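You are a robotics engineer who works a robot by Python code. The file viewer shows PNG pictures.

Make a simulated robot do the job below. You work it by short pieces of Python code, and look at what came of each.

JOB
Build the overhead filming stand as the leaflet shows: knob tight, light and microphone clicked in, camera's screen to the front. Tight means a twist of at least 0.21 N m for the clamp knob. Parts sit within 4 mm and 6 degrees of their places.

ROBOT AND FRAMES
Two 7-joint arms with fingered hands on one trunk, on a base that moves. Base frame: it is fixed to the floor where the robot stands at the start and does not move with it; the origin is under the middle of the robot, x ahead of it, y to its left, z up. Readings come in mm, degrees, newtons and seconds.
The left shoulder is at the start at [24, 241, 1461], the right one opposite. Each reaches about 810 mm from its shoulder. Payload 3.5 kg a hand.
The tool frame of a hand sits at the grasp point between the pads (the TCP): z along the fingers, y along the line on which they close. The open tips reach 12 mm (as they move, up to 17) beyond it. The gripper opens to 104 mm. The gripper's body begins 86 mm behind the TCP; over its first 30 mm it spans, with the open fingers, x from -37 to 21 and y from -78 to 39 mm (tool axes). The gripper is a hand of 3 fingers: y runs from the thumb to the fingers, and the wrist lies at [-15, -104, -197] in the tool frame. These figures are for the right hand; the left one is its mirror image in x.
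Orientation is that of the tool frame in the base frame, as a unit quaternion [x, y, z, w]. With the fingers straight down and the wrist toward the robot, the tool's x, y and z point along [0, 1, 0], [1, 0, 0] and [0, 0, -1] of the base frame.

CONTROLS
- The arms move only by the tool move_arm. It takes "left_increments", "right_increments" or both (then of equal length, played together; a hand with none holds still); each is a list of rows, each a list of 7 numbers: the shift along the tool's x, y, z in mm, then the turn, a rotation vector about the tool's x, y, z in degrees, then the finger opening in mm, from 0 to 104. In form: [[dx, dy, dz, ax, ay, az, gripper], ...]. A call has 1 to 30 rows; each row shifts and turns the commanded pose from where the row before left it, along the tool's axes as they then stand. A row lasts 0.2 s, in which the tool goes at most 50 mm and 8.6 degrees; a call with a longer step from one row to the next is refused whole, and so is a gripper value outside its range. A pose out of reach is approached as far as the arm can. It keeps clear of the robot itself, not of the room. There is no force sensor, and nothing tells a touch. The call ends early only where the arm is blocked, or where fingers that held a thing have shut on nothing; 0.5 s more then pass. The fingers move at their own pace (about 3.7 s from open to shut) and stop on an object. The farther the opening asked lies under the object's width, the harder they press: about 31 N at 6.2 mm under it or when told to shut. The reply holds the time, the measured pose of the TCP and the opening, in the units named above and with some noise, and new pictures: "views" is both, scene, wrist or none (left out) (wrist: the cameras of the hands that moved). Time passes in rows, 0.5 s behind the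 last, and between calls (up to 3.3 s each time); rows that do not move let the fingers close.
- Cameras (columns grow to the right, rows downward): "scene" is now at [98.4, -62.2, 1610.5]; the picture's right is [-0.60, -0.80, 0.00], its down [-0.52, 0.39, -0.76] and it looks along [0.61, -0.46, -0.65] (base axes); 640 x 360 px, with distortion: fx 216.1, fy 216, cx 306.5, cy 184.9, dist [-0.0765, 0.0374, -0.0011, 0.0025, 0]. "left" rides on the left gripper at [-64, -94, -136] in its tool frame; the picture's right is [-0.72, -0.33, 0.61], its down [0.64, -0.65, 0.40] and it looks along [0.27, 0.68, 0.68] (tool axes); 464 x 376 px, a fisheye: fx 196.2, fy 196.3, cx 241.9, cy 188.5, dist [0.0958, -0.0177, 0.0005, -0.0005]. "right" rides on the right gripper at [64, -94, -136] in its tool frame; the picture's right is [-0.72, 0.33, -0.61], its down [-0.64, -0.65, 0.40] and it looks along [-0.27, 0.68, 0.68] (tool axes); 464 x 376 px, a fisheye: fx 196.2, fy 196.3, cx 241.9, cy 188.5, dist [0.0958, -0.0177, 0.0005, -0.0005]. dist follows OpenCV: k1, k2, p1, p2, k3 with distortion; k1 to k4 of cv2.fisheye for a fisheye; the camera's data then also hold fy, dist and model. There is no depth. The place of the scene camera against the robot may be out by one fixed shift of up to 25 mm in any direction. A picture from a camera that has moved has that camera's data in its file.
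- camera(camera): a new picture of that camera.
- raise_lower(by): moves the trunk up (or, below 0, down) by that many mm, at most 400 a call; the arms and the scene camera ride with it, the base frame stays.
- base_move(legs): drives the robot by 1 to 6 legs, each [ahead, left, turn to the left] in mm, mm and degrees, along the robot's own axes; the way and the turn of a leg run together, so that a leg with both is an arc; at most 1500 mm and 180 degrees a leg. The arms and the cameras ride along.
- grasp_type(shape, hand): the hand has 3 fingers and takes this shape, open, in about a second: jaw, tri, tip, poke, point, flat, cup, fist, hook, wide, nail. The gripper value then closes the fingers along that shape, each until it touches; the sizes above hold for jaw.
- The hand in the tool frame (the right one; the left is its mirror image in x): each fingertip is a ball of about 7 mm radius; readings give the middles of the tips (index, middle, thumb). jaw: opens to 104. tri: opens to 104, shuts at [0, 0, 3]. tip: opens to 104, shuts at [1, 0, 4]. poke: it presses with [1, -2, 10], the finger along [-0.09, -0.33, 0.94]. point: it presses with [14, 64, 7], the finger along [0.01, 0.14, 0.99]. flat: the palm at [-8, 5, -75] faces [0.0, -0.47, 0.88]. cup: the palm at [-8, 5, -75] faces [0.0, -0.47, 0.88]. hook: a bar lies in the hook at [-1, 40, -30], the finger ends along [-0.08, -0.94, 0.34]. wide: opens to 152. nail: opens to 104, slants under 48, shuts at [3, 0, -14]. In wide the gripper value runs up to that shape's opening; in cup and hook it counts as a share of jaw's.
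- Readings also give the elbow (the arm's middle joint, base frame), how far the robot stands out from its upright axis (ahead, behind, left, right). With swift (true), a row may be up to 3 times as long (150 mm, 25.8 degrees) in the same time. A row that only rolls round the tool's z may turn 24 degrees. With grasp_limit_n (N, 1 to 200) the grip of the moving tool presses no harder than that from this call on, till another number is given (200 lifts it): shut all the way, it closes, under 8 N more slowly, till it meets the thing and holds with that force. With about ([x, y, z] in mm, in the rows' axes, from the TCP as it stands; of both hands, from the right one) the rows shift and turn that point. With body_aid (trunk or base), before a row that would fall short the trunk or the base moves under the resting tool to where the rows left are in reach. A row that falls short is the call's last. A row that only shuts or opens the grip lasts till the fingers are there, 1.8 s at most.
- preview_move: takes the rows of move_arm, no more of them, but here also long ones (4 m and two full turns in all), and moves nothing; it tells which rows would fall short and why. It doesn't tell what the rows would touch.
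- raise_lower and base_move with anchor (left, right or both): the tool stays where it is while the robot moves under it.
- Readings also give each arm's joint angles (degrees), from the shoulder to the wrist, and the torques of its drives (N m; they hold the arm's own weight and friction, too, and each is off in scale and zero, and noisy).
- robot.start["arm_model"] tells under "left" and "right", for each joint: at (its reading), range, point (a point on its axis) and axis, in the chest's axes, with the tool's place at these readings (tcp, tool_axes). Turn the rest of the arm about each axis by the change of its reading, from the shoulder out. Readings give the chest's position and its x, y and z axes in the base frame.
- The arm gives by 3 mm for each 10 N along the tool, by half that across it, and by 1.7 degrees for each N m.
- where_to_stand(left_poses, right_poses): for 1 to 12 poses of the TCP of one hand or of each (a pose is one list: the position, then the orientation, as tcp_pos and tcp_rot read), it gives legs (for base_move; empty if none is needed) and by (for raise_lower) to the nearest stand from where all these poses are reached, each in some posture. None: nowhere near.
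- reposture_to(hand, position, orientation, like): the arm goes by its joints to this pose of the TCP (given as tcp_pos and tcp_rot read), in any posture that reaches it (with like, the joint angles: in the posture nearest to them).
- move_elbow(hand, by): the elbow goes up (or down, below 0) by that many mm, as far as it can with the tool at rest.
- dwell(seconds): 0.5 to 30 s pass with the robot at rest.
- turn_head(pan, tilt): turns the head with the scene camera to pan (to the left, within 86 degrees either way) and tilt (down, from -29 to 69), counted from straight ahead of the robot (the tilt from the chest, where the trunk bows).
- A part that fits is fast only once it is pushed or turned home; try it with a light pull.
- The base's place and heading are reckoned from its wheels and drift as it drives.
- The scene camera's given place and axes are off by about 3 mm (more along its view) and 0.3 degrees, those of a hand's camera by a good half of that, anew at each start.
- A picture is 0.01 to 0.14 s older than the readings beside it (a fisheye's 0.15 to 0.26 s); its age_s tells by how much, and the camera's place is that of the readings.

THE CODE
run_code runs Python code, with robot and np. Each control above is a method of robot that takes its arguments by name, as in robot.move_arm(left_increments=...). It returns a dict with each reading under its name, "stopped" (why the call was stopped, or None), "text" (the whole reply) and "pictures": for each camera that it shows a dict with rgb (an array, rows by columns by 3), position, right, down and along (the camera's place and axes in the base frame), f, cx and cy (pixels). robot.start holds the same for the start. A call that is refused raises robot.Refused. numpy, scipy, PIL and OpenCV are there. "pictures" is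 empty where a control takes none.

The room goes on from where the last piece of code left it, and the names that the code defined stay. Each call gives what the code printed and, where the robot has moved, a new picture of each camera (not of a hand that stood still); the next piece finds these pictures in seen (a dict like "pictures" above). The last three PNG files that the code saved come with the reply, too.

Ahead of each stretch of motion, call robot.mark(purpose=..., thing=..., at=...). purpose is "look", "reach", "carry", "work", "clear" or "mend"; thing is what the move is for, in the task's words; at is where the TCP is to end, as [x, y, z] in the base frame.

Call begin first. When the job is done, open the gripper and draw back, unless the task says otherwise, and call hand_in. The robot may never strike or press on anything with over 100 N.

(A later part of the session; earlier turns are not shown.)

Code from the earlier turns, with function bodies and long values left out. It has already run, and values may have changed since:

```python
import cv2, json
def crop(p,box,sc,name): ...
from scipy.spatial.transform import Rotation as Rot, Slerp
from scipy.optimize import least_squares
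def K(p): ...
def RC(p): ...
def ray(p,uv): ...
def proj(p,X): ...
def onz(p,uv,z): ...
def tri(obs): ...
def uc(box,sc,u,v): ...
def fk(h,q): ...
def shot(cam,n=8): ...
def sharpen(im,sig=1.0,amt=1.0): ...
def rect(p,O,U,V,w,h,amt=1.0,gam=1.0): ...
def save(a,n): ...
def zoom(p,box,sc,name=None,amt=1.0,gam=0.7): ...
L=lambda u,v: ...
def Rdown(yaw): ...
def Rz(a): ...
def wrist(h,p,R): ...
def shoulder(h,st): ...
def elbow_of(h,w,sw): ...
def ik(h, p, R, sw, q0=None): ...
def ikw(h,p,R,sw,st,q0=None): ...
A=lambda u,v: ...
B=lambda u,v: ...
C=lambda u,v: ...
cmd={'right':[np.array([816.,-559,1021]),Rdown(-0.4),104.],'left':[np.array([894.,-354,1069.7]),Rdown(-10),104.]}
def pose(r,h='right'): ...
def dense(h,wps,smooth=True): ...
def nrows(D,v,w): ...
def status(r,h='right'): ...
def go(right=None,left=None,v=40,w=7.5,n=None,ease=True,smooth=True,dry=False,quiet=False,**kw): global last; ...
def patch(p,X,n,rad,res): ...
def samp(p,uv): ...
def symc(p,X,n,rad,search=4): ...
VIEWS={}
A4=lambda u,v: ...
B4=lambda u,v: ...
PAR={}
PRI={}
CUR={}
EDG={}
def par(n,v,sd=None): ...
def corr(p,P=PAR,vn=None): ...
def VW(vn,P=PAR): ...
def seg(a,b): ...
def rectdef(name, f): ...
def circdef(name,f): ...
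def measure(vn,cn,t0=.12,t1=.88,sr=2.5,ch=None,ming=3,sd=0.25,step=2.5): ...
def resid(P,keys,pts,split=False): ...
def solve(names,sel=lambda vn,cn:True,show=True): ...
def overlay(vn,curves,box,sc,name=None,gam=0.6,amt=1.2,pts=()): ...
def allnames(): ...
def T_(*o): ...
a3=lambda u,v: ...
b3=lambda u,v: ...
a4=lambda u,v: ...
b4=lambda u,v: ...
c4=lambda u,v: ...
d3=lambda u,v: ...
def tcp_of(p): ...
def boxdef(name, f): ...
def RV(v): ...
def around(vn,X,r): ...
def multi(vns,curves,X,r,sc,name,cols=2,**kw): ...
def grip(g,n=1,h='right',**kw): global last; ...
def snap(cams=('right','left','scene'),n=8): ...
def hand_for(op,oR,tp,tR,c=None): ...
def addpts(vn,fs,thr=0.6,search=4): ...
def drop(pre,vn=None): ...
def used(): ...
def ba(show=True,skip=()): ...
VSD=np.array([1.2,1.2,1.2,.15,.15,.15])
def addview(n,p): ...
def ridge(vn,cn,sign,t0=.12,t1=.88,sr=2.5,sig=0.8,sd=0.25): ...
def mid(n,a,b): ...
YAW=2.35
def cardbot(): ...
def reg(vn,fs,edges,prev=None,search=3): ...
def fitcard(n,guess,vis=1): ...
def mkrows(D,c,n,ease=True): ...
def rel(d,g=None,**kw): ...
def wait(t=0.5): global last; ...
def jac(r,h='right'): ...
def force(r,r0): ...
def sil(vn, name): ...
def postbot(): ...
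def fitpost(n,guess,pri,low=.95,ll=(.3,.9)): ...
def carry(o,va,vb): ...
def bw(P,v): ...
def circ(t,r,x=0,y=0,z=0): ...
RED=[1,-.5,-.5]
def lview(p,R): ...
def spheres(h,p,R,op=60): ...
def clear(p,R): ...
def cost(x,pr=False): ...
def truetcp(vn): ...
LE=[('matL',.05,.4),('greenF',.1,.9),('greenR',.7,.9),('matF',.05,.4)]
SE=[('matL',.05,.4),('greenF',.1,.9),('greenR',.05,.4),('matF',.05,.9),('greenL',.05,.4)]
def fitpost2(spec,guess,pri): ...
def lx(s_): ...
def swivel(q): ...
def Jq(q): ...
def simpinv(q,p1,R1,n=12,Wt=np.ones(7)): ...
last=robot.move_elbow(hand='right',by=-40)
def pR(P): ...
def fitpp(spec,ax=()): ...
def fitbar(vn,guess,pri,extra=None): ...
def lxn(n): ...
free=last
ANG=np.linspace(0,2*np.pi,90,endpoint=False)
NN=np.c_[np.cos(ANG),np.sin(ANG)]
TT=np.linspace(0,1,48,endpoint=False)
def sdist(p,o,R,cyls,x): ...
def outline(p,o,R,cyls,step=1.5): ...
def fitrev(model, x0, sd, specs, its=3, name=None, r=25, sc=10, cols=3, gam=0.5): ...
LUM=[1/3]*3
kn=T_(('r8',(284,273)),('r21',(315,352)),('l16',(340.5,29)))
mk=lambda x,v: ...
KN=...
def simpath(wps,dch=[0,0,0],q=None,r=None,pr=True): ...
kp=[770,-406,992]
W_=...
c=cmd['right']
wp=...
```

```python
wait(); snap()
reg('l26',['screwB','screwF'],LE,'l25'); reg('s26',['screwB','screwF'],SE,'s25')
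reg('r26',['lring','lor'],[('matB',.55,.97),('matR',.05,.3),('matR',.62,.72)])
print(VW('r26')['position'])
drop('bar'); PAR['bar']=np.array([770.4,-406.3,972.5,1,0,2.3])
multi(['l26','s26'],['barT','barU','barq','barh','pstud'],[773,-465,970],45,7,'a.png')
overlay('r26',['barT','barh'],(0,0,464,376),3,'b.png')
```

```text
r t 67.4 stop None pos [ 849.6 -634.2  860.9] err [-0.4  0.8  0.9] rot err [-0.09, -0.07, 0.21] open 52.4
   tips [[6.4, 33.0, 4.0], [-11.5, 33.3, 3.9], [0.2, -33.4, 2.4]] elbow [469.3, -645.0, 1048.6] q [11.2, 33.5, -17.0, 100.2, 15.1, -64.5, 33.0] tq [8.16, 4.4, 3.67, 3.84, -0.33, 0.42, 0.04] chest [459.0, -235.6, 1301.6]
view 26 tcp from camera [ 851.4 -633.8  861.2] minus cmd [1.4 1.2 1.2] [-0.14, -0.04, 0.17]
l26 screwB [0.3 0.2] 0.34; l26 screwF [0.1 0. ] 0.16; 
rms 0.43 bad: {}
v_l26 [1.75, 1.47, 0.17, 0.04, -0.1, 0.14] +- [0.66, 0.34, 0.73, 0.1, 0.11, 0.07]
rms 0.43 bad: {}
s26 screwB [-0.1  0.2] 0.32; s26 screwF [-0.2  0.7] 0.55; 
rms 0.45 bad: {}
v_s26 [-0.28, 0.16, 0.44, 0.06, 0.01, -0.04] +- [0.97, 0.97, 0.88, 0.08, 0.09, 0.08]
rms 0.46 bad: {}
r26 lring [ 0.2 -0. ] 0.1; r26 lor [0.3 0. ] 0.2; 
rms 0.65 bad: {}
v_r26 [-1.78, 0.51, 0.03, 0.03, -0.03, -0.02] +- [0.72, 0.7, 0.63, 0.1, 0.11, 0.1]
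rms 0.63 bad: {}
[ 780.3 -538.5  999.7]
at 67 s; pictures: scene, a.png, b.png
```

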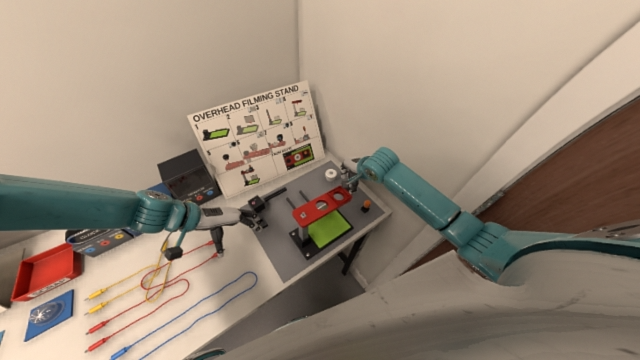

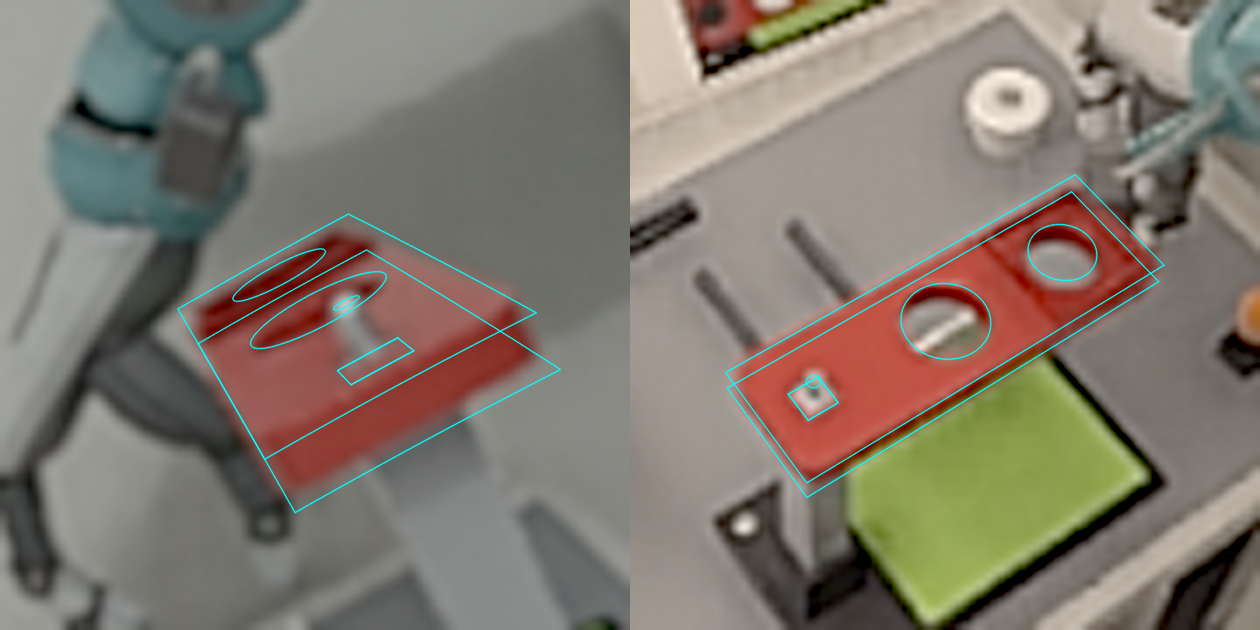

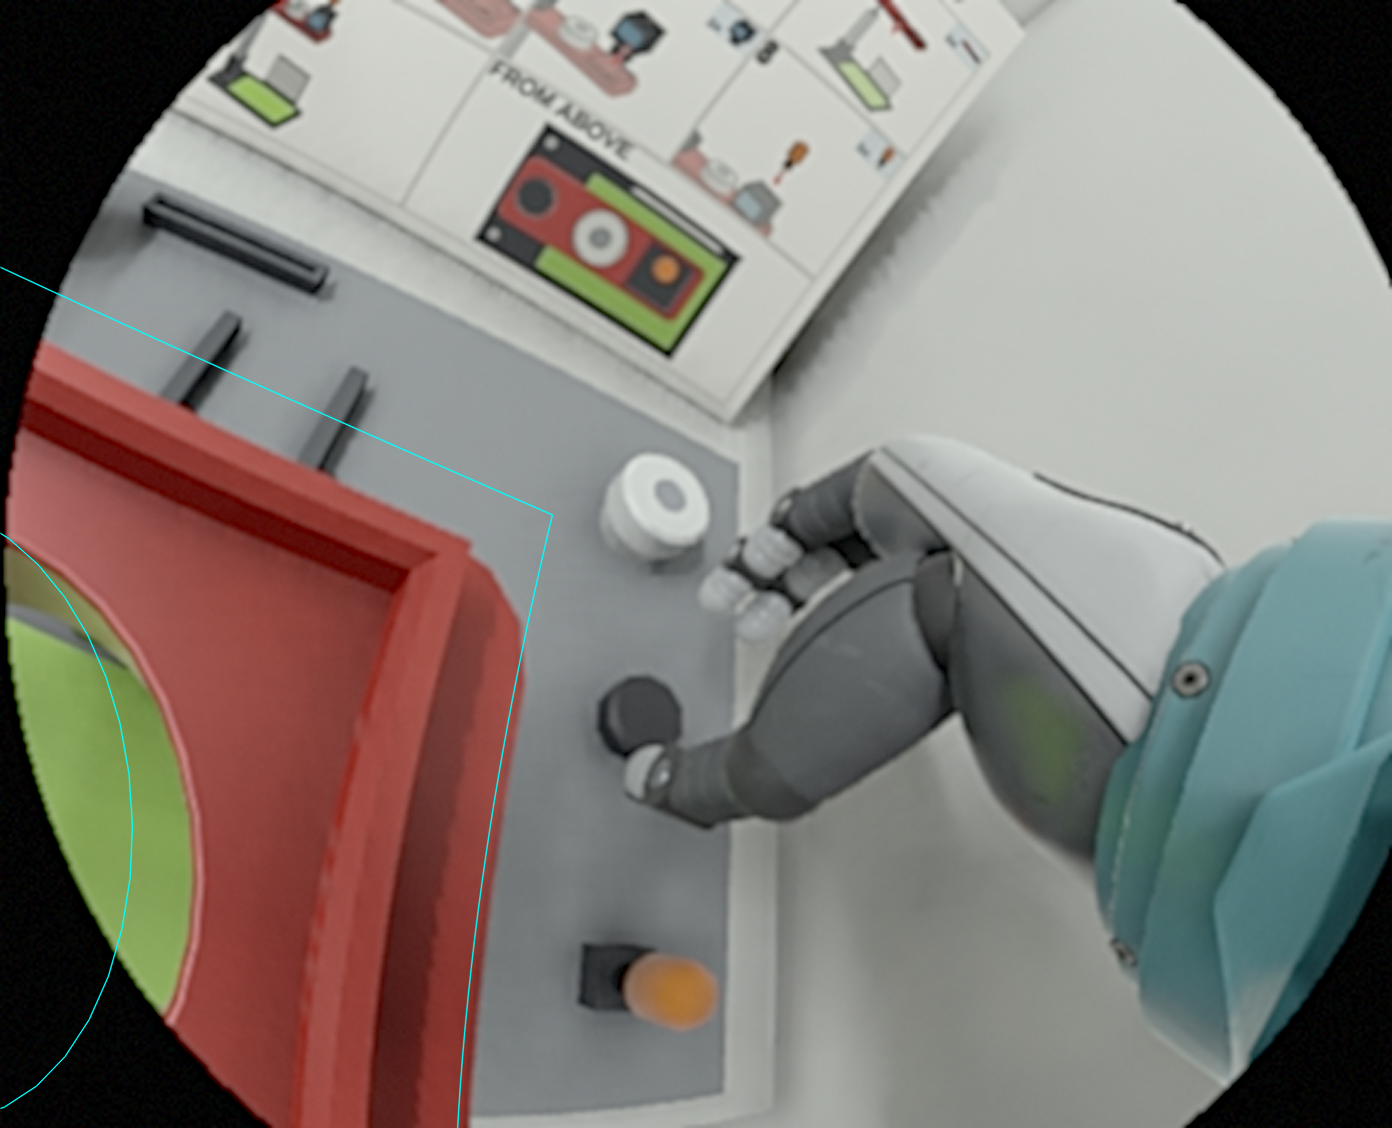

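```python
ml=lambda x,v:(np.r_[x[:2],800.3],np.eye(3),[[(x[2],x[3]),(x[2],x[4])],[(x[5],0),(x[5],x[3])]])
LI=fitrev(ml,[938,-628,21,14,32,15.5],[3,3,2,3,3,1],[(v,LUM,-1,3,None) for v in['r26','r20','r5','r3','l3','s26']],name='a.png',r=24,sc=8,gam=.7)
mc=T_(('r26',(223.5,330)),('r8',(292,336)),('l16',(372,8.5))); print(mc)
mm=lambda x,v:(np.r_[x[:2],800.3],np.eye(3),[[(x[2]*np.cos(a),x[3]-x[2]*np.sin(a)) for a in(0,.4,.8,1.1)]+[(x[2]*np.cos(a),x[4]+x[2]*np.sin(a)) for a in(0,.3,.6,.9,1.2,1.5)]])
MI=fitrev(mm,[mc[0][0],mc[0][1],10,mc[0][2]-806,mc[0][2]-794],[3,3,2,4,4],[(v,[1,0,-1],-1,8,None) for v in['r26','r8','r13','r3','l16','r19']],name='b.png',r=28,sc=7)
print(T_(('r26',uc((0,0),3,778,1105)),('r22',uc((80,240),6,1075,670))))
def bdist(p,lo,hi): return np.linalg.norm(np.maximum(np.maximum(np.array(lo)-p,p-np.array(hi)),0),axis=-1)
OBS={'bar':([744,-549,958],[802,-385,977]),'stud':([767,-409,970],[774,-402,985]),'post':([755,-421,800],[786,-390,962]),'card':([815,-545,800],[824,-462,874]),
 'mic':([MI[0]-12,MI[1]-12,800],[MI[0]+12,MI[1]+12,800.3+MI[4]+MI[2]]),'light':([917,-650,800],[960,-606,834]),'wall':([0,-900,0],[1300,-730,2000]),'camera':([932,-354,800],[974,-310,858]),'lefthand':([800,-325,885],[865,-170,1050])}
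def hspheres(op):
    a=op/2+7
    S=[(6,a,3,7),(-11,a,3,7),(0,-a,3,8),(6,a+4,-15,9),(-11,a+4,-15,9),(0,-a*.9-4,-20,10),(8,a*.55+28,-45,13),(-13,a*.55+28,-45,13),(0,-a*.6-15,-50,15),(0,-38,-80,22),(0,18,-90,26),(-2,-15,-110,30),(-10,-50,-130,33),(-15,-70,-153,40),(-15,-104,-197,58),(65,-97,-140,17),(45,-95,-150,12),(25,-92,-160,15)]
    return np.array(S,float)
def check(wps,skip=()):
    Pp,Rr,G=dense('right',wps); out={}
    for i in list(range(0,400,5))+[399]:
        S=hspheres(G[i]); X=Pp[i]+Rr[i].apply(S[:,:3])
        for k_,(lo,hi) in OBS.items():
            if k_ in skip: continue
            d=bdist(X,lo,hi)-S[:,3]; j=d.argmin()
            if k_ not in out or d[j]<out[k_][0]: out[k_]=(round(float(d[j])),int(j),i//4)
    print('clearances (mm, sphere, % of way)',{k_:v for k_,v in out.items() if v[0]<45})
wp=[([850,-636,862],Rdown(-4),52),([849.5,-636,850],Rdown(3),50),([849,-636,819.3],Rdown(3),46)]
check(wp); simpath([('w',a,b) for a,b,_ in wp]+[('up',[860,-630,1010],Rdown(3))])
```

```text
[936.44, -625.59, 20.3, 16.93, 32.95, 12.34] +- [0.1, 0.12, 0.07, 0.23, 0.16, 0.15] [('r26', 58, 0.68), ('r20', 60, 0.41), ('r5', 54, 0.58), ('r3', 35, 0.38), ('l3', 40, 0.45), ('s26', 22, 0.54)]
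(array([ 760.4, -645.7,  838.7]), [[0.4, -1.9], [-0.6, -0.2], [0.7, -0.4]])
[759.69, -641.97, 9.25, 36.18, 47.55] +- [0.05, 0.16, 0.06, 0.22, 0.21] [('r26', 50, 0.69), ('r8', 40, 0.23), ('r13', 42, 0.33), ('r3', 26, 0.59), ('r19', 27, 0.38)]
(array([ 706.8, -719.5,  805.4]), [[-1.1, -0.1], [0.6, 0.2]])
clearances (mm, sphere, % of way) {'bar': (6, 15, 0), 'mic': (31, 8, 98), 'light': (24, 4, 97), 'wall': (16, 14, 99)}
   w [ 12.9  40.5 -19.8  97.5  31.1 -56.   16.8] elbow [ 466.7 -672.8 1072. ] sw 51.5
   w [ 14.   42.3 -22.3  93.8  38.5 -51.1   7.5] elbow [ 468.9 -679.7 1078.4] sw 55.0
   w [ 13.9  40.  -23.7  88.2  37.8 -46.5   5.1] elbow [ 471.2 -669.9 1070.2] sw 54.5
   up [ 25.8  49.5 -17.4 111.   47.2 -75.1  15.4] elbow [ 497.3 -714.  1123.1] sw 53.0
at 67 s; pictures: a.png, b.png
```

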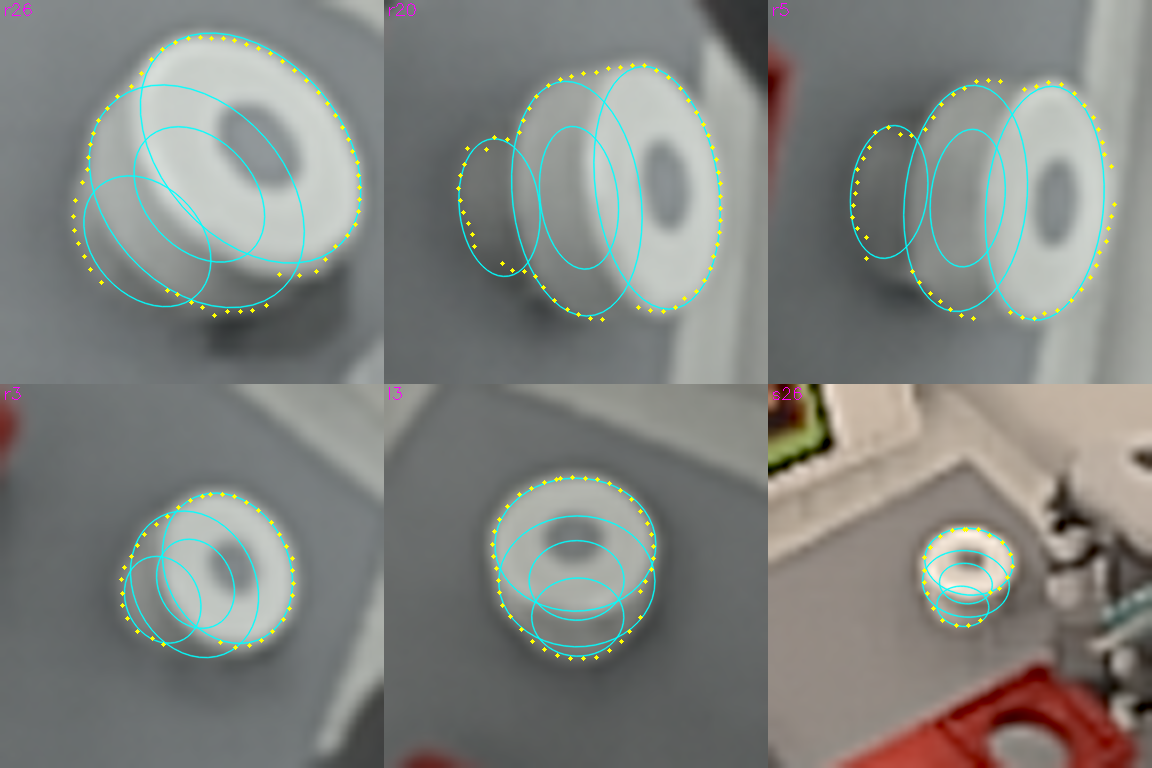

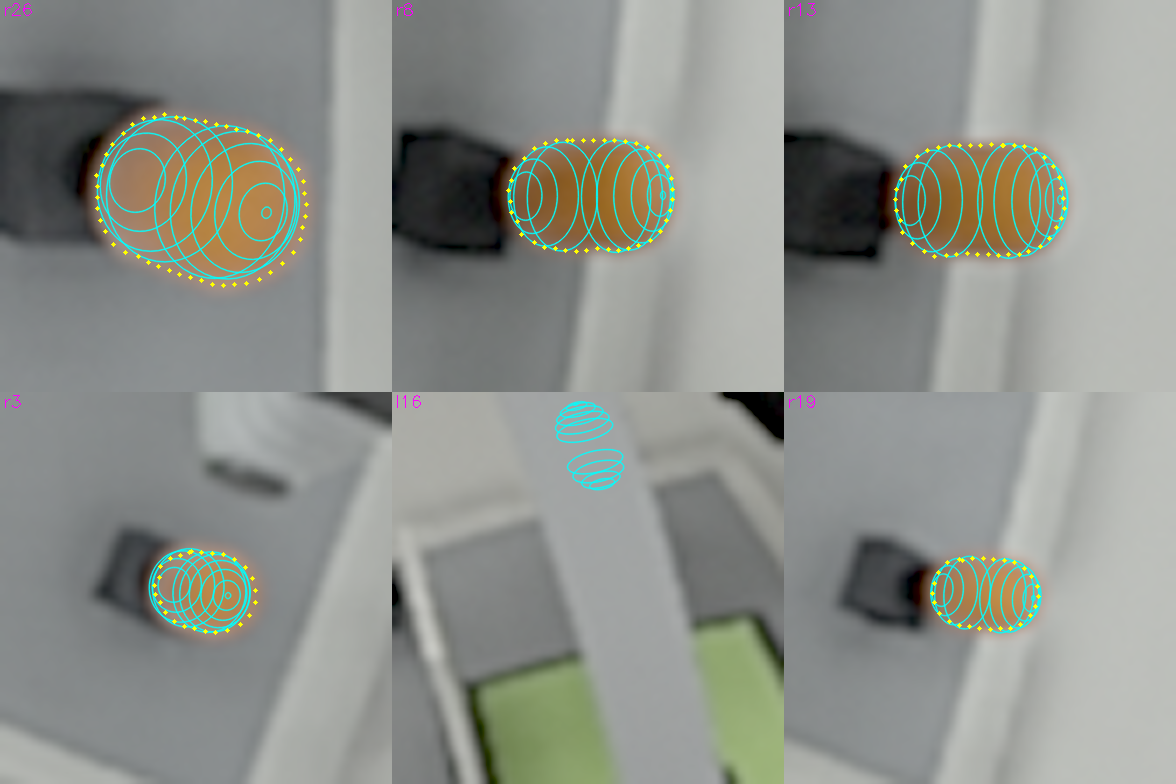

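```python
robot.mark(purpose="reach",thing="clamp knob (step away from the door for elbow room)",at=[849,-636,819])
last=robot.base_move(legs=[[-24,118,0]],anchor='both'); status(last); status(last,'left'); print(last['robot x, y, heading'],last['stands out'],last['text'][:200])
wait(); snap()
```

```text
r t 70.5 stop None pos [ 848.7 -636.3  859.6] err [-1.3 -1.3 -0.4] rot err [-0.09, -0.07, -0.04] open 52.4
   tips [[6.4, 33.0, 4.0], [-11.5, 33.3, 3.9], [0.2, -33.4, 2.4]] elbow [470.5, -566.3, 1086.4] q [15.7, 42.7, -12.5, 83.2, 33.1, -52.8, 18.0] tq [8.37, 7.04, 4.52, 2.99, -0.07, 0.53, -0.01] chest [456.0, -117.9, 1302.1]
l t 70.5 stop None pos [ 825.6 -247.2  906.9] err [-0.3 -1.7 -0.1] rot err [0.08, 0.01, -0.29] open 103.8
   tips [[-6.1, 57.1, 3.1], [10.8, 59.3, 4.1], [0.2, -59.2, 1.0]] elbow [811.5, 42.0, 1300.9] q [98.3, -0.7, -144.7, 79.9, -153.9, -15.0, -90.0] tq [13.48, 0.17, 3.43, -2.0, 0.09, -0.22, -0.2] chest [456.0, -117.9, 1302.1]
[432.5, -113.5, -9.8] [567.0, 240.0, 303.0, 512.0] clock: 70.5
left_tcp_pos: [825.6, -247.2, 906.9]
left_tcp_rot: [0.99, 0.058, -0.127, 0.029]
left_opening: 103.8
left_shape: jaw
left_fingertips: [[-6.1, 57.1, 3.1], [10.8, 59.3, 4.1], [0.2, -59.2, 1.0
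r t 71.0 stop None pos [ 848.7 -636.1  859.6] err [-1.3 -1.1 -0.4] rot err [-0.16, 0.03, -0.04] open 52.4
   tips [[6.4, 33.0, 4.0], [-11.5, 33.3, 3.9], [0.2, -33.4, 2.4]] elbow [470.5, -566.3, 1086.4] q [15.6, 42.7, -12.5, 83.3, 33.0, -52.8, 18.0] tq [8.58, 6.54, 4.24, 3.16, -0.15, 0.46, 0.02] chest [456.0, -117.6, 1302.1]
view 27 tcp from camera [ 849.6 -636.9  860.1] minus cmd [-0.4 -1.9  0.1] [-0.08, -0.05, -0.01]
at 71 s; pictures: scene
```

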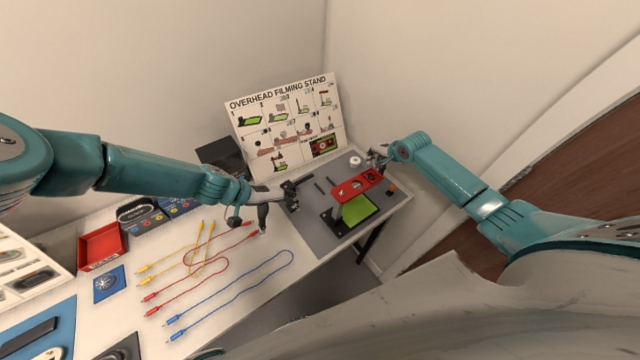

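```python
for v in ['r27','l27','s27']: PRI['v_'+v]=(np.zeros(6),np.array([3,3,1.2,.15,.15,.4]))
reg('l27',['screwB','screwF'],LE,'l26',search=5); reg('s27',['screwB','screwF','lring','lor'],SE[1:]+[('matB',.1,.6)],search=6)
reg('r27',['lring','lor'],[('matB',.55,.97),('matR',.05,.3)],search=5)
for c_ in 'rl': print(c_,VW(c_+'27')['position']-VW(c_+'26')['position'],VIEWS[c_+'27']['position']-VIEWS[c_+'26']['position'])
print('true-cmd',truetcp('r27')[0]-cmd['right'][0],truetcp('r26')[0]-cmd['right'][0])
k27=fitrev(mk,KN,[3,3,.01,.01,.01,.01],[('r27',LUM,1,4,lambda u:u[:,1]<246)],name='a.png',r=25,sc=10,cols=1)
k26=fitrev(mk,KN,[3,3,.01,.01,.01,.01],[('r26',LUM,1,4,lambda u:u[:,1]<246)])
```

```text
l27 screwB [-0.1 -0.1] 0.19; l27 screwF [-0.1 -0.1] 0.09; 
rms 0.37 bad: {}
v_l27 [1.44, 2.38, -0.21, -0.09, -0.06, 0.3] +- [0.8, 0.36, 0.74, 0.1, 0.13, 0.08]
rms 0.37 bad: {}
s27 screwB [ 0.1 -0.2] 0.27; s27 screwF [ 0.3 -0.3] 0.2; s27 lring [ 0.3 -0. ] 0.23; s27 lor [ 0.3 -0. ] 0.29; 
rms 1.42 bad: {('s27', 'matB'): -0.3}
v_s27 [-1.27, 1.35, 0.07, -0.04, -0.02, 0.08] +- [1.11, 1.46, 0.98, 0.11, 0.09, 0.08]
rms 0.46 bad: {}
r27 lring [1.4 1.4] 0.1; r27 lor [1.4 1.5] 0.2; 
rms 0.45 bad: {}
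v_r27 [-1.91, 2.54, 0.81, -0.0, -0.11, 0.14] +- [0.84, 0.86, 0.65, 0.12, 0.12, 0.12]
rms 0.47 bad: {}
r [-1.7 -1.  -0.2] [-1.6 -3.  -1. ]
l [-1.9 -0.2 -1.7] [-1.6 -1.1 -1.3]
true-cmd [-1.9  0.8  1. ] [-0.3  1.8  1.2]
[847.56, -636.58, 15.15, 9.39, 21.46, 9.73] +- [0.11, 0.09, 0.01, 0.01, 0.01, 0.01] [('r27', 39, 0.2)]
[848.13, -636.5, 15.15, 9.39, 21.46, 9.73] +- [0.12, 0.1, 0.01, 0.01, 0.01, 0.01] [('r26', 37, 0.23)]
at 71 s; pictures: a.png
```

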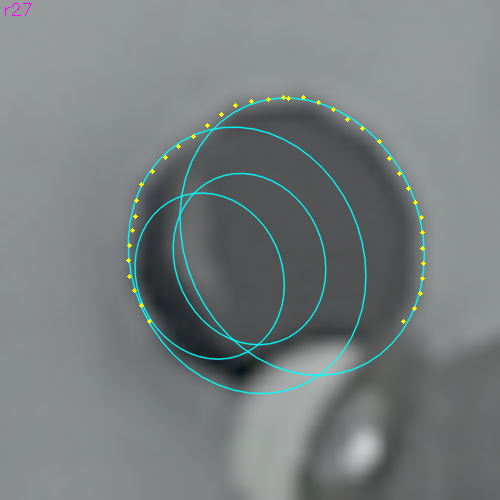

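```python
robot.mark(purpose="reach",thing="clamp knob",at=[849,-636,819])
wp=[([850,-637,864],Rdown(-5),52),([849.3,-637,852],Rdown(3),50),([848.8,-636.3,835],Rdown(3),46),([848.8,-636.3,819],Rdown(3),42)]
check(wp); simpath([('w',a,b) for a,b,_ in wp]+[('up',[860,-630,1010],Rdown(3))])
go(right=wp,v=12,w=6); wait(); snap()
```

```text
clearances (mm, sphere, % of way) {'bar': (6, 15, 0), 'mic': (32, 8, 99), 'light': (26, 7, 99), 'wall': (15, 14, 80)}
   w [ 18.5  46.9 -16.1  78.5  51.1 -48.3  -3.8] elbow [ 474.4 -583.7 1103.1] sw 57.5
   w [ 20.5  46.8 -18.   72.9  61.  -46.7 -19.2] elbow [ 481.6 -584.  1105.1] sw 58.5
   w [ 20.8  45.2 -18.5  69.7  61.4 -44.7 -21.7] elbow [ 485.3 -578.1 1099.4] sw 58.0
   w [ 21.4  43.5 -19.1  66.1  62.2 -42.9 -24.6] elbow [ 490.3 -572.1 1094.4] sw 57.0
   up [ 28.1  57.2 -14.2  91.5  62.6 -66.2  -4.3] elbow [ 482.6 -620.5 1158.2] sw 57.5
r t 72.9 stop None pos [ 847.2 -636.3  818.7] err [-1.6  0.  -0.3] rot err [-0.16, -0.0, 0.24] open 40.7
   tips [[6.2, 27.9, 3.6], [-11.2, 27.6, 3.9], [0.1, -29.5, 3.2]] elbow [488.6, -574.6, 1093.2] q [21.3, 43.9, -19.2, 66.2, 62.6, -42.8, -24.9] tq [9.54, 7.0, 3.96, 2.66, 0.25, 0.35, 0.03] chest [456.0, -117.5, 1302.1]
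r t 73.4 stop None pos [ 847.1 -636.5  818.7] err [-1.7 -0.2 -0.3] rot err [-0.16, -0.0, 0.24] open 40.7
   tips [[6.2, 27.9, 3.6], [-11.2, 27.6, 3.9], [0.1, -29.5, 3.2]] elbow [488.6, -574.6, 1093.2] q [21.3, 43.9, -19.2, 66.2, 62.6, -42.9, -24.9] tq [8.7, 7.44, 4.14, 2.79, 0.18, 0.41, 0.05] chest [456.0, -117.6, 1302.1]
view 28 tcp from camera [ 847.1 -636.9  818.4] minus cmd [-1.7 -0.6 -0.6] [-0.32, 0.02, 0.19]
at 73 s; pictures: scene, right
```

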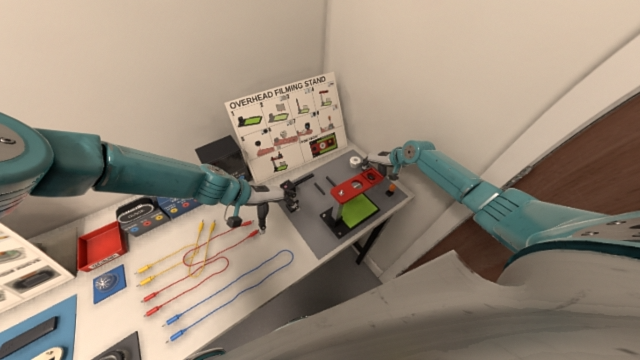

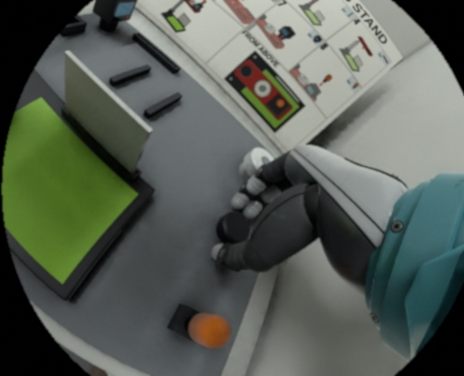

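```python
V0=np.array([-.8,1.2,0,0,0,.1])
def addview(n,p):
    VIEWS[n]=p; par('v_'+n,V0,VSD*1.2)
addview('r28',VIEWS['r28'])
reg('r28',['lring','lor'],[('greenF',.4,.95),('greenR',.05,.95),('greenL',.75,.95),('matF',.6,.85)],search=5)
tp,tR=truetcp('r28'); print('true-cmd',tp-cmd['right'][0])
k28=fitrev(mk,KN,[1,1,.01,.01,.01,.01],[('r28',LUM,1,4,lambda u:(u[:,1]<240)&(u[:,0]<231))],name='a.png',r=35,sc=10,cols=1)
print('knob head centre in tool',tR.T@(np.r_[k28[:2],815.7]-tp))
```

```text
r28 lring [-1.4  1.3] 0.11; r28 lor [-1.2  1.4] 0.21; 
rms 0.57 bad: {}
v_r28 [1.81, -0.0, 1.58, 0.02, -0.11, 0.31] +- [0.43, 0.3, 0.45, 0.13, 0.1, 0.04]
rms 0.56 bad: {}
true-cmd [ 0.7 -0.1  1.1]
[849.53, -637.47, 15.15, 9.39, 21.46, 9.73] +- [0.16, 0.1, 0.01, 0.01, 0.01, 0.01] [('r28', 22, 0.22)]
knob head centre in tool [-1.1  0.   4.4]
at 73 s; pictures: a.png
```

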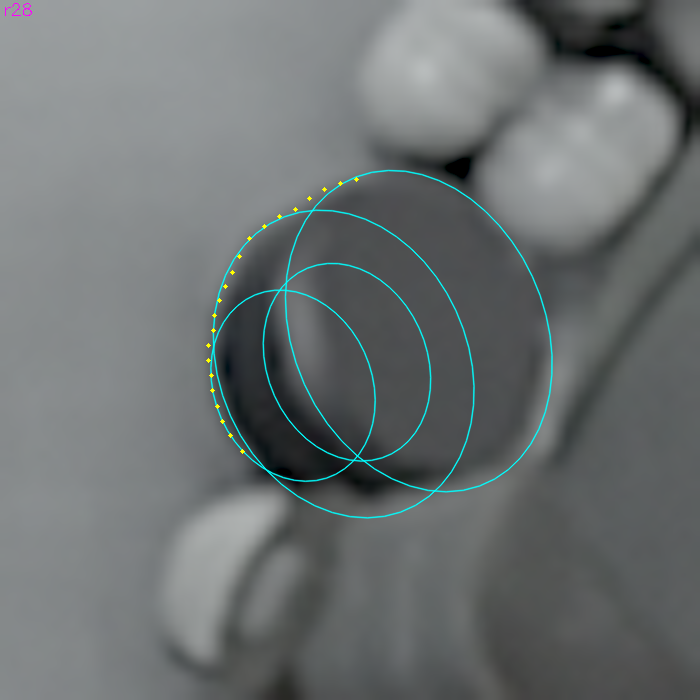

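```python
rel([0,0,-1.0],g=34,n=1,quiet=True,grasp_limit_n=14)
grip(0); wait(); snap()
reg('r29',['lring','lor'],[('greenF',.4,.95),('greenR',.05,.95),('greenL',.75,.95),('matF',.6,.85)],'r28')
tp,tR=truetcp('r29'); print('true-cmd',tp-cmd['right'][0])
k29=fitrev(mk,k28,[2,2,.01,.01,.01,.01],[('r29',LUM,1,4,lambda u:(u[:,1]<232)&(u[:,0]<231))],name='a.png',r=35,sc=10,cols=1)
print('knob head centre in tool',tR.T@(np.r_[k29[:2],815.7]-tp))
```

```text
r t 75.8 stop None pos [ 847.6 -637.   818.3] err [-1.2 -0.7  0.3] rot err [-0.16, -0.0, 0.24] open 24.8
   tips [[6.2, 17.6, 3.9], [-11.2, 17.0, 4.2], [-0.7, -20.5, 3.8]] elbow [491.1, -572.0, 1095.0] q [21.3, 43.8, -19.3, 66.0, 62.7, -42.8, -25.1] tq [9.14, 6.74, 4.28, 2.85, 0.21, 0.4, 0.04] chest [456.0, -117.6, 1302.1]
r t 76.3 stop None pos [ 847.7 -636.9  818.4] err [-1.1 -0.6  0.4] rot err [-0.16, -0.0, 0.24] open 25.1
   tips [[6.2, 17.6, 3.9], [-11.2, 17.0, 4.2], [-0.7, -20.5, 3.8]] elbow [491.1, -572.0, 1095.0] q [21.3, 43.8, -19.3, 66.0, 62.7, -42.7, -25.1] tq [9.24, 7.17, 4.16, 2.71, 0.21, 0.4, 0.05] chest [456.0, -117.6, 1302.1]
view 29 tcp from camera [ 847.9 -636.7  818.7] minus cmd [-0.9 -0.4  0.7] [-0.24, -0.03, 0.22]
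r29 lring [ 0.7 -1. ] 0.09; r29 lor [ 0.8 -0.9] 0.22; 
rms 0.46 bad: {}
v_r29 [1.04, -0.14, 0.12, -0.01, -0.06, 0.26] +- [0.24, 0.22, 0.29, 0.09, 0.07, 0.04]
rms 0.46 bad: {}
true-cmd [ 0.6 -0.1  0.9]
[849.72, -637.58, 15.15, 9.39, 21.46, 9.73] +- [0.22, 0.1, 0.01, 0.01, 0.01, 0.01] [('r29', 18, 0.21)]
knob head centre in tool [-1.2  0.3  3.2]
at 76 s; pictures: scene, right, a.png
```

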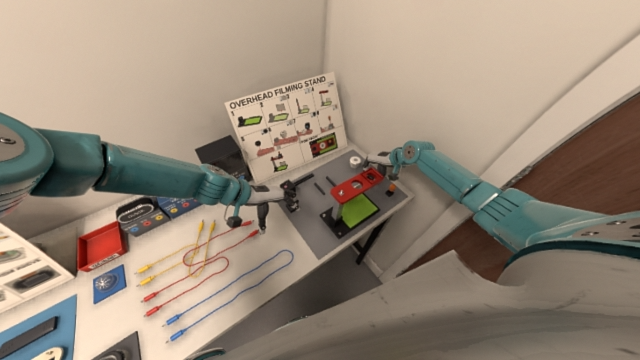

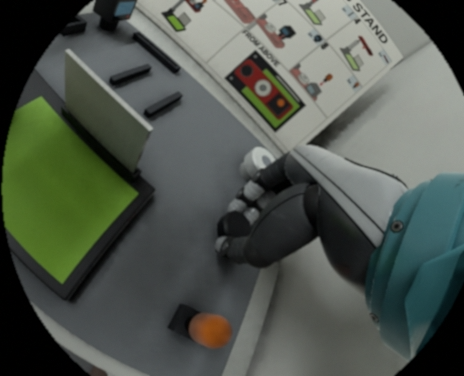

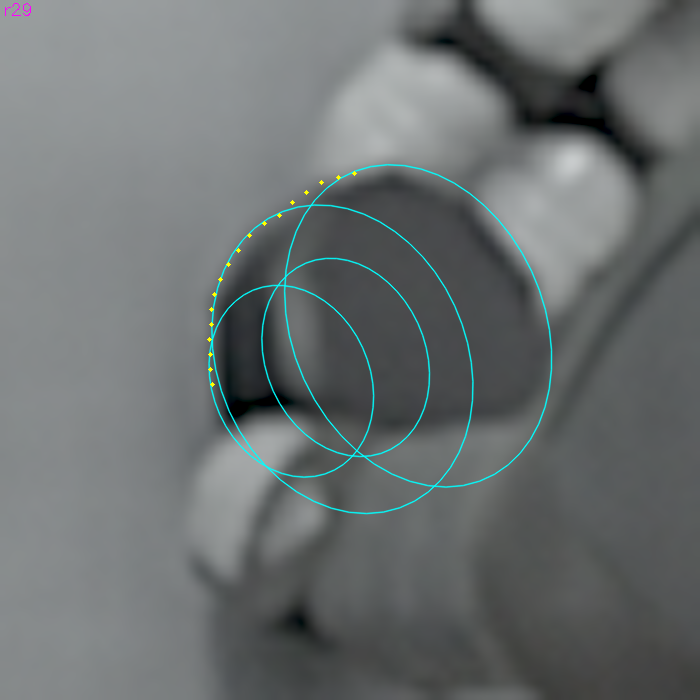

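```python
robot.mark(purpose="carry",thing="clamp knob",at=[770,-406,1000])
KT=np.array([-1.8,0,18.6])
def kpose(yaw,xy,zb): R=Rdown(yaw); return np.r_[xy,zb]-R@KT,R
c=cmd['right']; e=kpose(105,[770.2,-406.6],988.7)
wp=[(c[0]+[0,0,70],c[1],0),([850,-615,965],Rdown(5),0),([825,-545,1022],Rdown(35),0),([785,-440,1020],Rdown(88),0),(*e,0)]
check(wp); simpath([('w',a,b) for a,b,_ in wp]+[('t%d'%a,*kpose(a,[770,-406],978)) for a in(120,90,45,0,-20,-40,-60)])
go(right=wp,v=36,w=8); wait(); snap(); free=last
```

```text
clearances (mm, sphere, % of way) {'bar': (10, 15, 0), 'stud': (12, 2, 99), 'post': (34, 2, 99), 'mic': (35, 9, 0), 'light': (33, 7, 0), 'wall': (15, 14, 0), 'lefthand': (42, 7, 99)}
   w [ 20.2  50.4 -16.9  79.4  60.8 -50.6 -14.1] elbow [ 474.1 -596.2 1118.3] sw 60.0
   w [ 21.9  56.  -14.9  92.2  61.5 -60.1  -5.8] elbow [ 469.2 -614.3 1143.6] sw 60.5
   w [ 26.5  59.5 -15.6 100.3  80.9 -71.2 -28.7] elbow [ 473.8 -625.2 1164.2] sw 60.5
   w [ 38.6  49.2 -27.7 100.   93.9 -93.6 -64.5] elbow [ 531.2 -598.7 1145.5] sw 55.5
   w [ 40.9  44.7 -33.1 100.5  94.2 -99.8 -73.8] elbow [ 550.5 -583.2 1135.8] sw 54.5
   t120 [  44.8   41.   -37.7   94.8   93.9 -107.   -86.8] elbow [ 572.  -570.4 1135.7] sw 54.5
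   t90 [ 34.4  47.9 -29.6 105.7  91.  -90.2 -62.5] elbow [ 523.  -591.9 1130.8] sw 56.0
   t45 [ 17.8  54.9 -20.7 124.7  68.5 -70.1 -14.4] elbow [ 459.7 -607.4 1131.1] sw 60.5
   t0 [ 12.3  44.4 -21.1 137.8  28.5 -87.1  35.5] elbow [ 455.8 -568.8 1084.6] sw 49.5
   t-20 [  14.6   36.   -25.8  138.8   12.5 -102.    50. ] elbow [ 475.3 -535.2 1058.8] sw 41.5
   t-40 [  18.    27.6  -30.4  136.1   -1.5 -116.    61.4] elbow [ 500.9 -499.1 1041.5] sw 35.0
   t-60 [  21.5   20.1  -33.   130.5  -12.9 -127.8   71.4] elbow [ 526.8 -465.1 1033.4] sw 29.5
r t 80.4 stop None pos [ 766.3 -408.1 1007.1] err [-2.2 -1.  -0.2] rot err [0.21, 0.14, -0.05] open 23.1
   tips [[6.2, 17.6, 3.9], [-11.2, 17.0, 4.2], [-0.7, -20.5, 3.8]] elbow [546.9, -584.5, 1135.8] q [40.5, 45.0, -32.6, 100.5, 94.6, -99.9, -74.1] tq [9.88, 4.04, 4.72, 2.38, 0.67, 0.17, 0.05] chest [456.0, -117.7, 1302.1]
r t 80.9 stop None pos [ 765.8 -407.7 1007.2] err [-2.7 -0.6 -0.1] rot err [0.21, 0.14, 0.06] open 23.1
   tips [[6.2, 17.6, 3.9], [-11.2, 17.0, 4.2], [-0.7, -20.5, 3.8]] elbow [546.9, -584.2, 1133.5] q [40.4, 45.1, -32.6, 100.7, 94.6, -99.8, -74.0] tq [10.24, 4.18, 4.66, 2.07, 0.63, 0.11, 0.05] chest [456.0, -117.6, 1302.1]
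view 30 tcp from camera [ 766.8 -409.  1007.2] minus cmd [-1.6 -1.9 -0.1] [0.28, -0.03, -0.04]
at 81 s; pictures: scene, right
```

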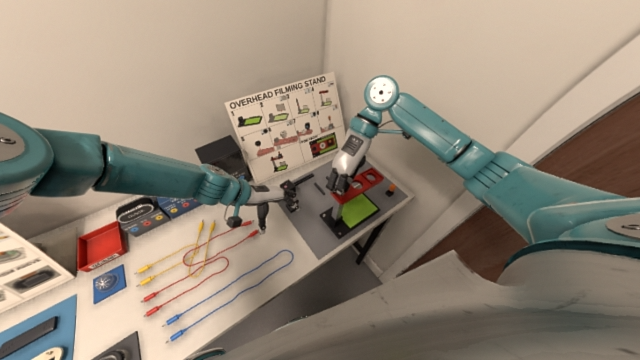

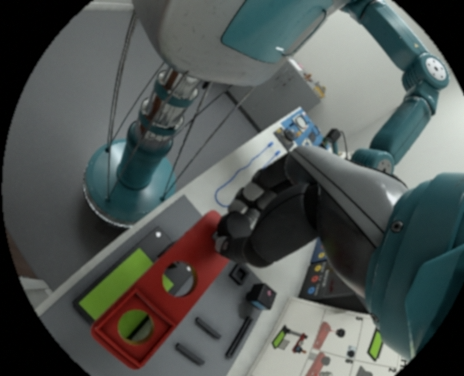

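```python
PRI['v_r30']=(V0,VSD*2)
reg('r30',['screwF','pink'],[('greenF',.1,.9),('greenR',.05,.25),('matF',.05,.95),('matB',.05,.45),('matL',.02,.2)],search=6)
reg('l30',['screwB','screwF'],LE,'l27'); SE2=SE[1:]+[('matB',.1,.3)]; reg('s30',['screwB','screwF','lor'],SE2,'s27')
print('true-cmd',truetcp('r30')[0]-cmd['right'][0])
par('rim',[114,21,18.5,4,2.5],[2,2,2,1,1])
boxdef('barri',lambda P:(bw(P,[0,-P['rim'][0],P['rim'][3]])[0],RV(P['bar'][3:]),P['rim'][1],P['rim'][2],P['rim'][3]))
boxdef('barro',lambda P:(bw(P,[0,-P['rim'][0],P['rim'][3]])[0],RV(P['bar'][3:]),P['rim'][1]+P['rim'][4],P['rim'][2]+P['rim'][4],P['rim'][3]))
drop('bar'); par('bar',[770.4,-406.5,972.5,1.5,0,1.3],[1.5,1.5,1,2,2,2]); PRI['bard']=(PAR['bard'].copy(),np.array([.1,.2,3,.5,.2,2,.2,2,.1]))
for it in range(3):
    s_=3.5 if it==0 else 1.5
    for e,a,b in[('barTF',.08,.92),('barUB',.25,.92),('barTR',.2,.8)]: measure('r30',e,a,b,sr=s_,ch=RED)
    measure('r30','barh1',0,.93,sr=s_,ch=[1,0,0]); measure('r30','barh2',0,.93,sr=s_,ch=RED)
    measure('l30','barUL',.2,.8,sr=s_,ch=[0,.5,.5]); measure('l30','barTL',.2,.8,sr=s_,ch=[0,.5,.5]); measure('l30','barTB',.08,.6,sr=s_,ch=RED); measure('l30','barTF',.08,.5,sr=s_,ch=RED)
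    for k_ in EDG:
        if k_[1] in('barTF','barUB','barTR','barTB','barh2'): EDG[k_][0][:,5]=0
    solve(['bar','bard'],lambda v,c:c.startswith('bar'),show=it==2)
overlay('r30',['barT','barh','barri','barq'],(80,190,270,376),6,'a.png')
multi(['l30','s30'],[],[770,-406,988],26,12,'b.png',gam=.55)
```

```text
r30 screwF [-0.9 -0.9] 0.11; r30 pink [-1.2 -0.4] 0.19; 
rms 0.4 bad: {}
v_r30 [1.06, 1.94, 0.31, -0.14, -0.05, 0.14] +- [0.56, 1.01, 0.6, 0.16, 0.09, 0.05]
rms 0.4 bad: {}
l30 screwB [-0.1 -0. ] 0.09; l30 screwF [-0.  -0.2] 0.08; 
rms 0.47 bad: {}
v_l30 [1.24, 2.6, -0.3, -0.11, -0.14, 0.3] +- [0.75, 0.36, 0.82, 0.11, 0.13, 0.07]
rms 0.46 bad: {}
s30 screwB [-0.2  0.3] 0.17; s30 screwF [0.2 0.1] 0.24; s30 lor [0.  0.1] 0.29; 
rms 1.35 bad: {('s30', 'matB'): 0.6}
v_s30 [-1.03, 1.29, 0.09, -0.03, -0.02, 0.08] +- [1.01, 1.14, 1.15, 0.09, 0.09, 0.07]
rms 0.51 bad: {}
true-cmd [-0.7 -0.2  0. ]
rms 0.87 bad: {}
rms 0.84 bad: {}
bar [770.41, -407.26, 973.6, 3.57, -0.88, 2.37] +- [0.11, 0.23, 0.11, 0.23, 0.27, 0.08]
bard [26.06, 20.01, 143.36, 11.48, 58.11, 113.66, 16.22, 14.41, 6.31] +- [0.07, 0.2, 0.32, 0.14, 0.2, 0.26, 0.08, 0.07, 0.1]
rms 0.85 bad: {}
at 81 s; pictures: a.png, b.png
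```

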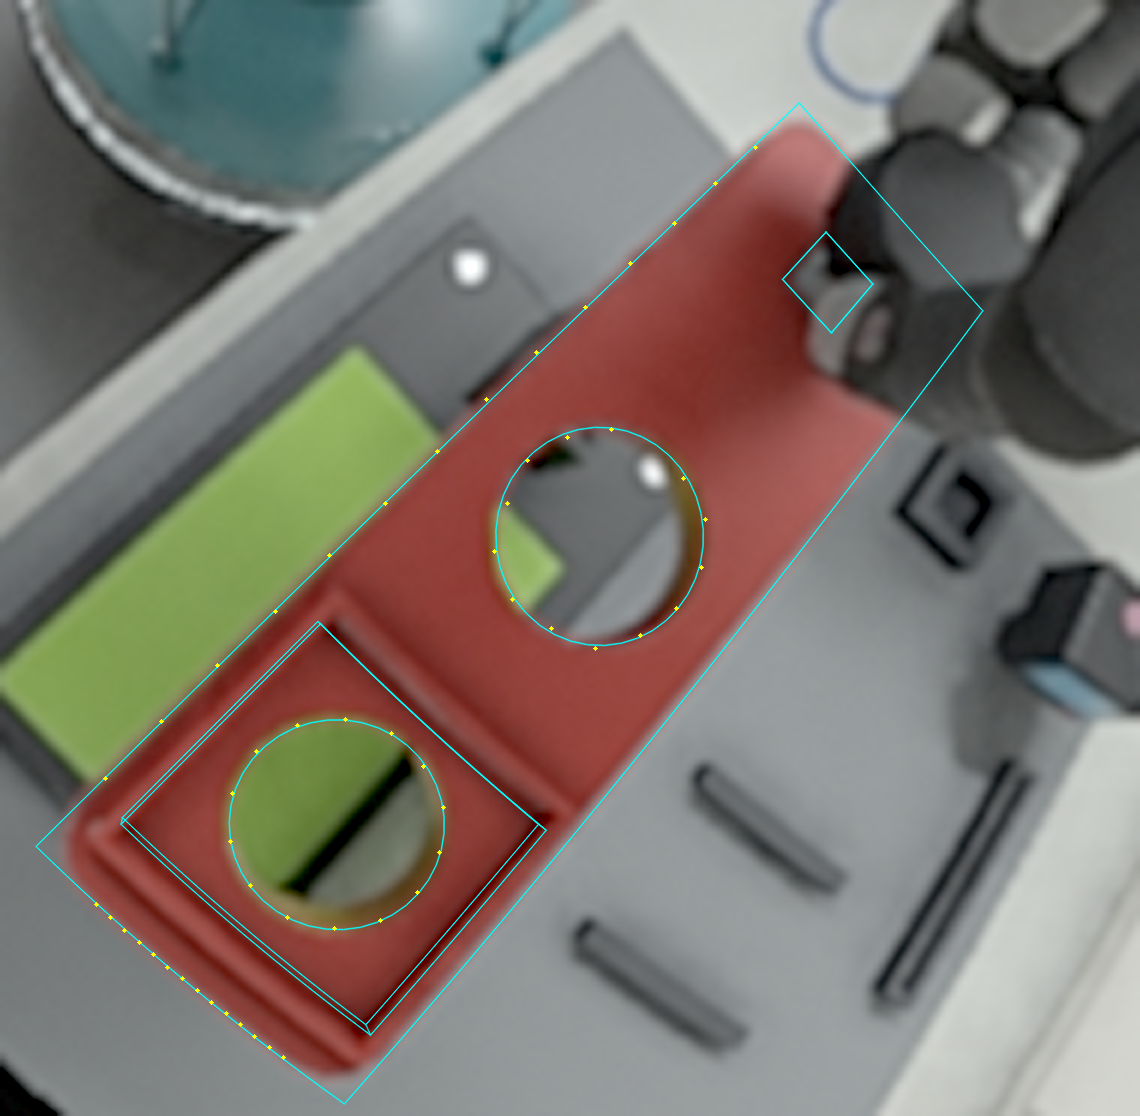

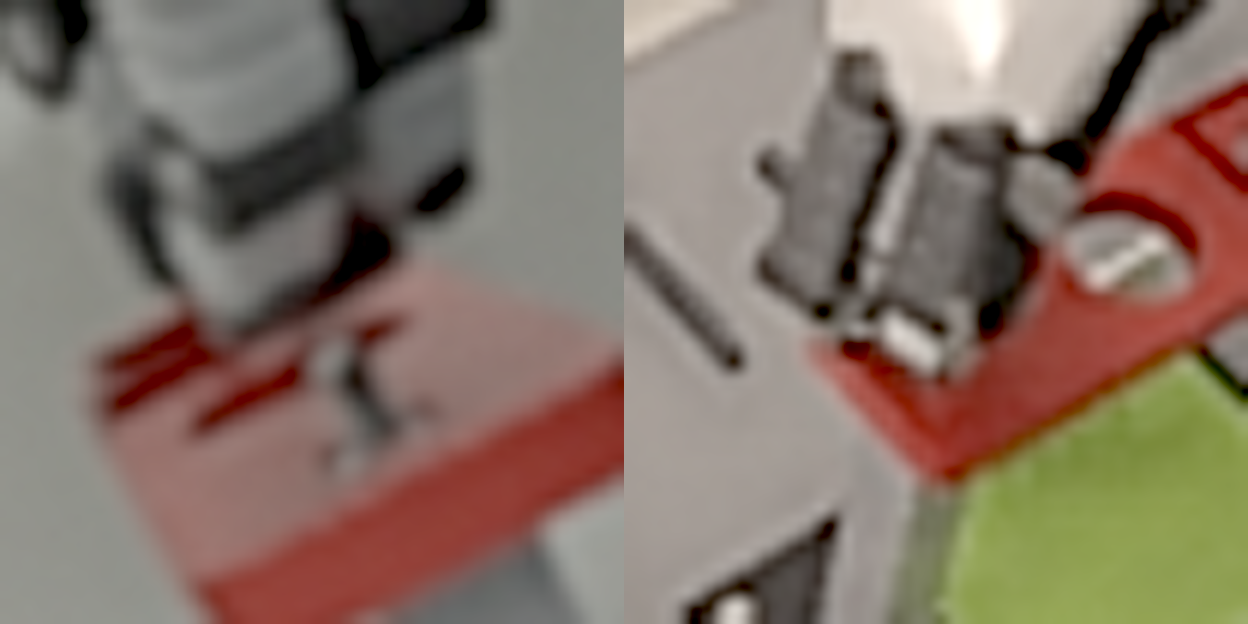

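```python
B30=PAR['bar'].copy()
K29=np.r_[k29[:2],800.3,0,0,0]; K30=carry(K29,'r29','r30'); print('knob by the hand',K30)
kc=[[(15.15,9.4),(15.15,21.46)],[(9.73,0),(9.73,9.4)]]
def kdef():
    for i,(r_,z_) in enumerate(sum(kc,[])): CUR['kn%d'%i]=(lambda r_,z_:lambda P,t:P['kn'][:3]+circ(t,r_,0,0,z_)@RV(P['kn'][3:]).T)(r_,z_)
kdef(); par('kn',K29); b_=(205,195,265,260); i1=overlay('r29',['kn'],b_,10,gam=.4); par('kn',K30)
save(np.vstack([np.hstack([i1,overlay('r30',['kn'],b_,10,gam=.4)]),np.hstack([overlay(v,[],b_,10,gam=.4) for v in['r29','r30']])]),'a.png')
reg('l29',['screwB','screwF'],LE,'l27'); reg('s29',['screwB','screwF','lor'],SE2[:-1],'s27')
par('pt',[770.3,-406.5,961.6,YAW],[1.5,1.5,.3,.5])
fitpp([('l29',.1,.65),('l30',.1,.65),('s26',.2,.65),('s29',.2,.65)],[('l29',1),('l26',1),('s26',1),('s29',1)])
print('stud top',CUR['ppax'](PAR,np.ones(1)))
multi(['l30','l29','s26','s29'],['kn','pstud','barq'],[770,-406,985],20,15,'b.png',gam=.55)
```

```text
knob by the hand [ 768.8 -406.8  988.7    0.1    0.1  101.6]
l29 screwB [-0.1 -0. ] 0.09; l29 screwF [ 0.  -0.1] 0.1; 
rms 0.44 bad: {}
v_l29 [1.12, 2.46, -0.24, -0.08, -0.14, 0.32] +- [0.75, 0.36, 0.82, 0.11, 0.13, 0.07]
rms 0.42 bad: {}
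s29 screwB [-0.2  0.3] 0.29; s29 screwF [0.2 0.1] 0.25; s29 lor [0.  0.1] 0.28; 
rms 0.38 bad: {}
v_s29 [-1.15, 1.27, 0.29, -0.02, -0.03, 0.07] +- [1.07, 1.14, 1.23, 0.1, 0.1, 0.07]
rms 0.39 bad: {}
rms 1.46 bad: {('l29', 'ppVBR'): 0.2, ('l30', 'ppVBR'): 0.3, ('s26', 'ppVBL'): 0.4, ('s29', 'ppVFR'): 0.3, ('s29', 'ppVBL'): -0.4, ('l26', 'ppax'): 0.6, ('s26', 'ppax'): 0.4}
pt [770.11, -405.61, 961.6, 0.57] +- [0.07, 0.26, 0.3, 0.36]
pf [769.52, -405.41] +- [0.16, 0.31]
rms 1.45 bad: {('l26', 'ppax'): 0.5, ('s26', 'ppax'): 0.3, ('l29', 'ppVBR'): 0.2, ('l30', 'ppVBR'): 0.3, ('s26', 'ppVBL'): 0.4, ('s29', 'ppVFR'): 0.4, ('s29', 'ppVBL'): -0.4}
stud top [[ 770.2 -405.6  984.3]]
at 81 s; pictures: a.png, b.png
```

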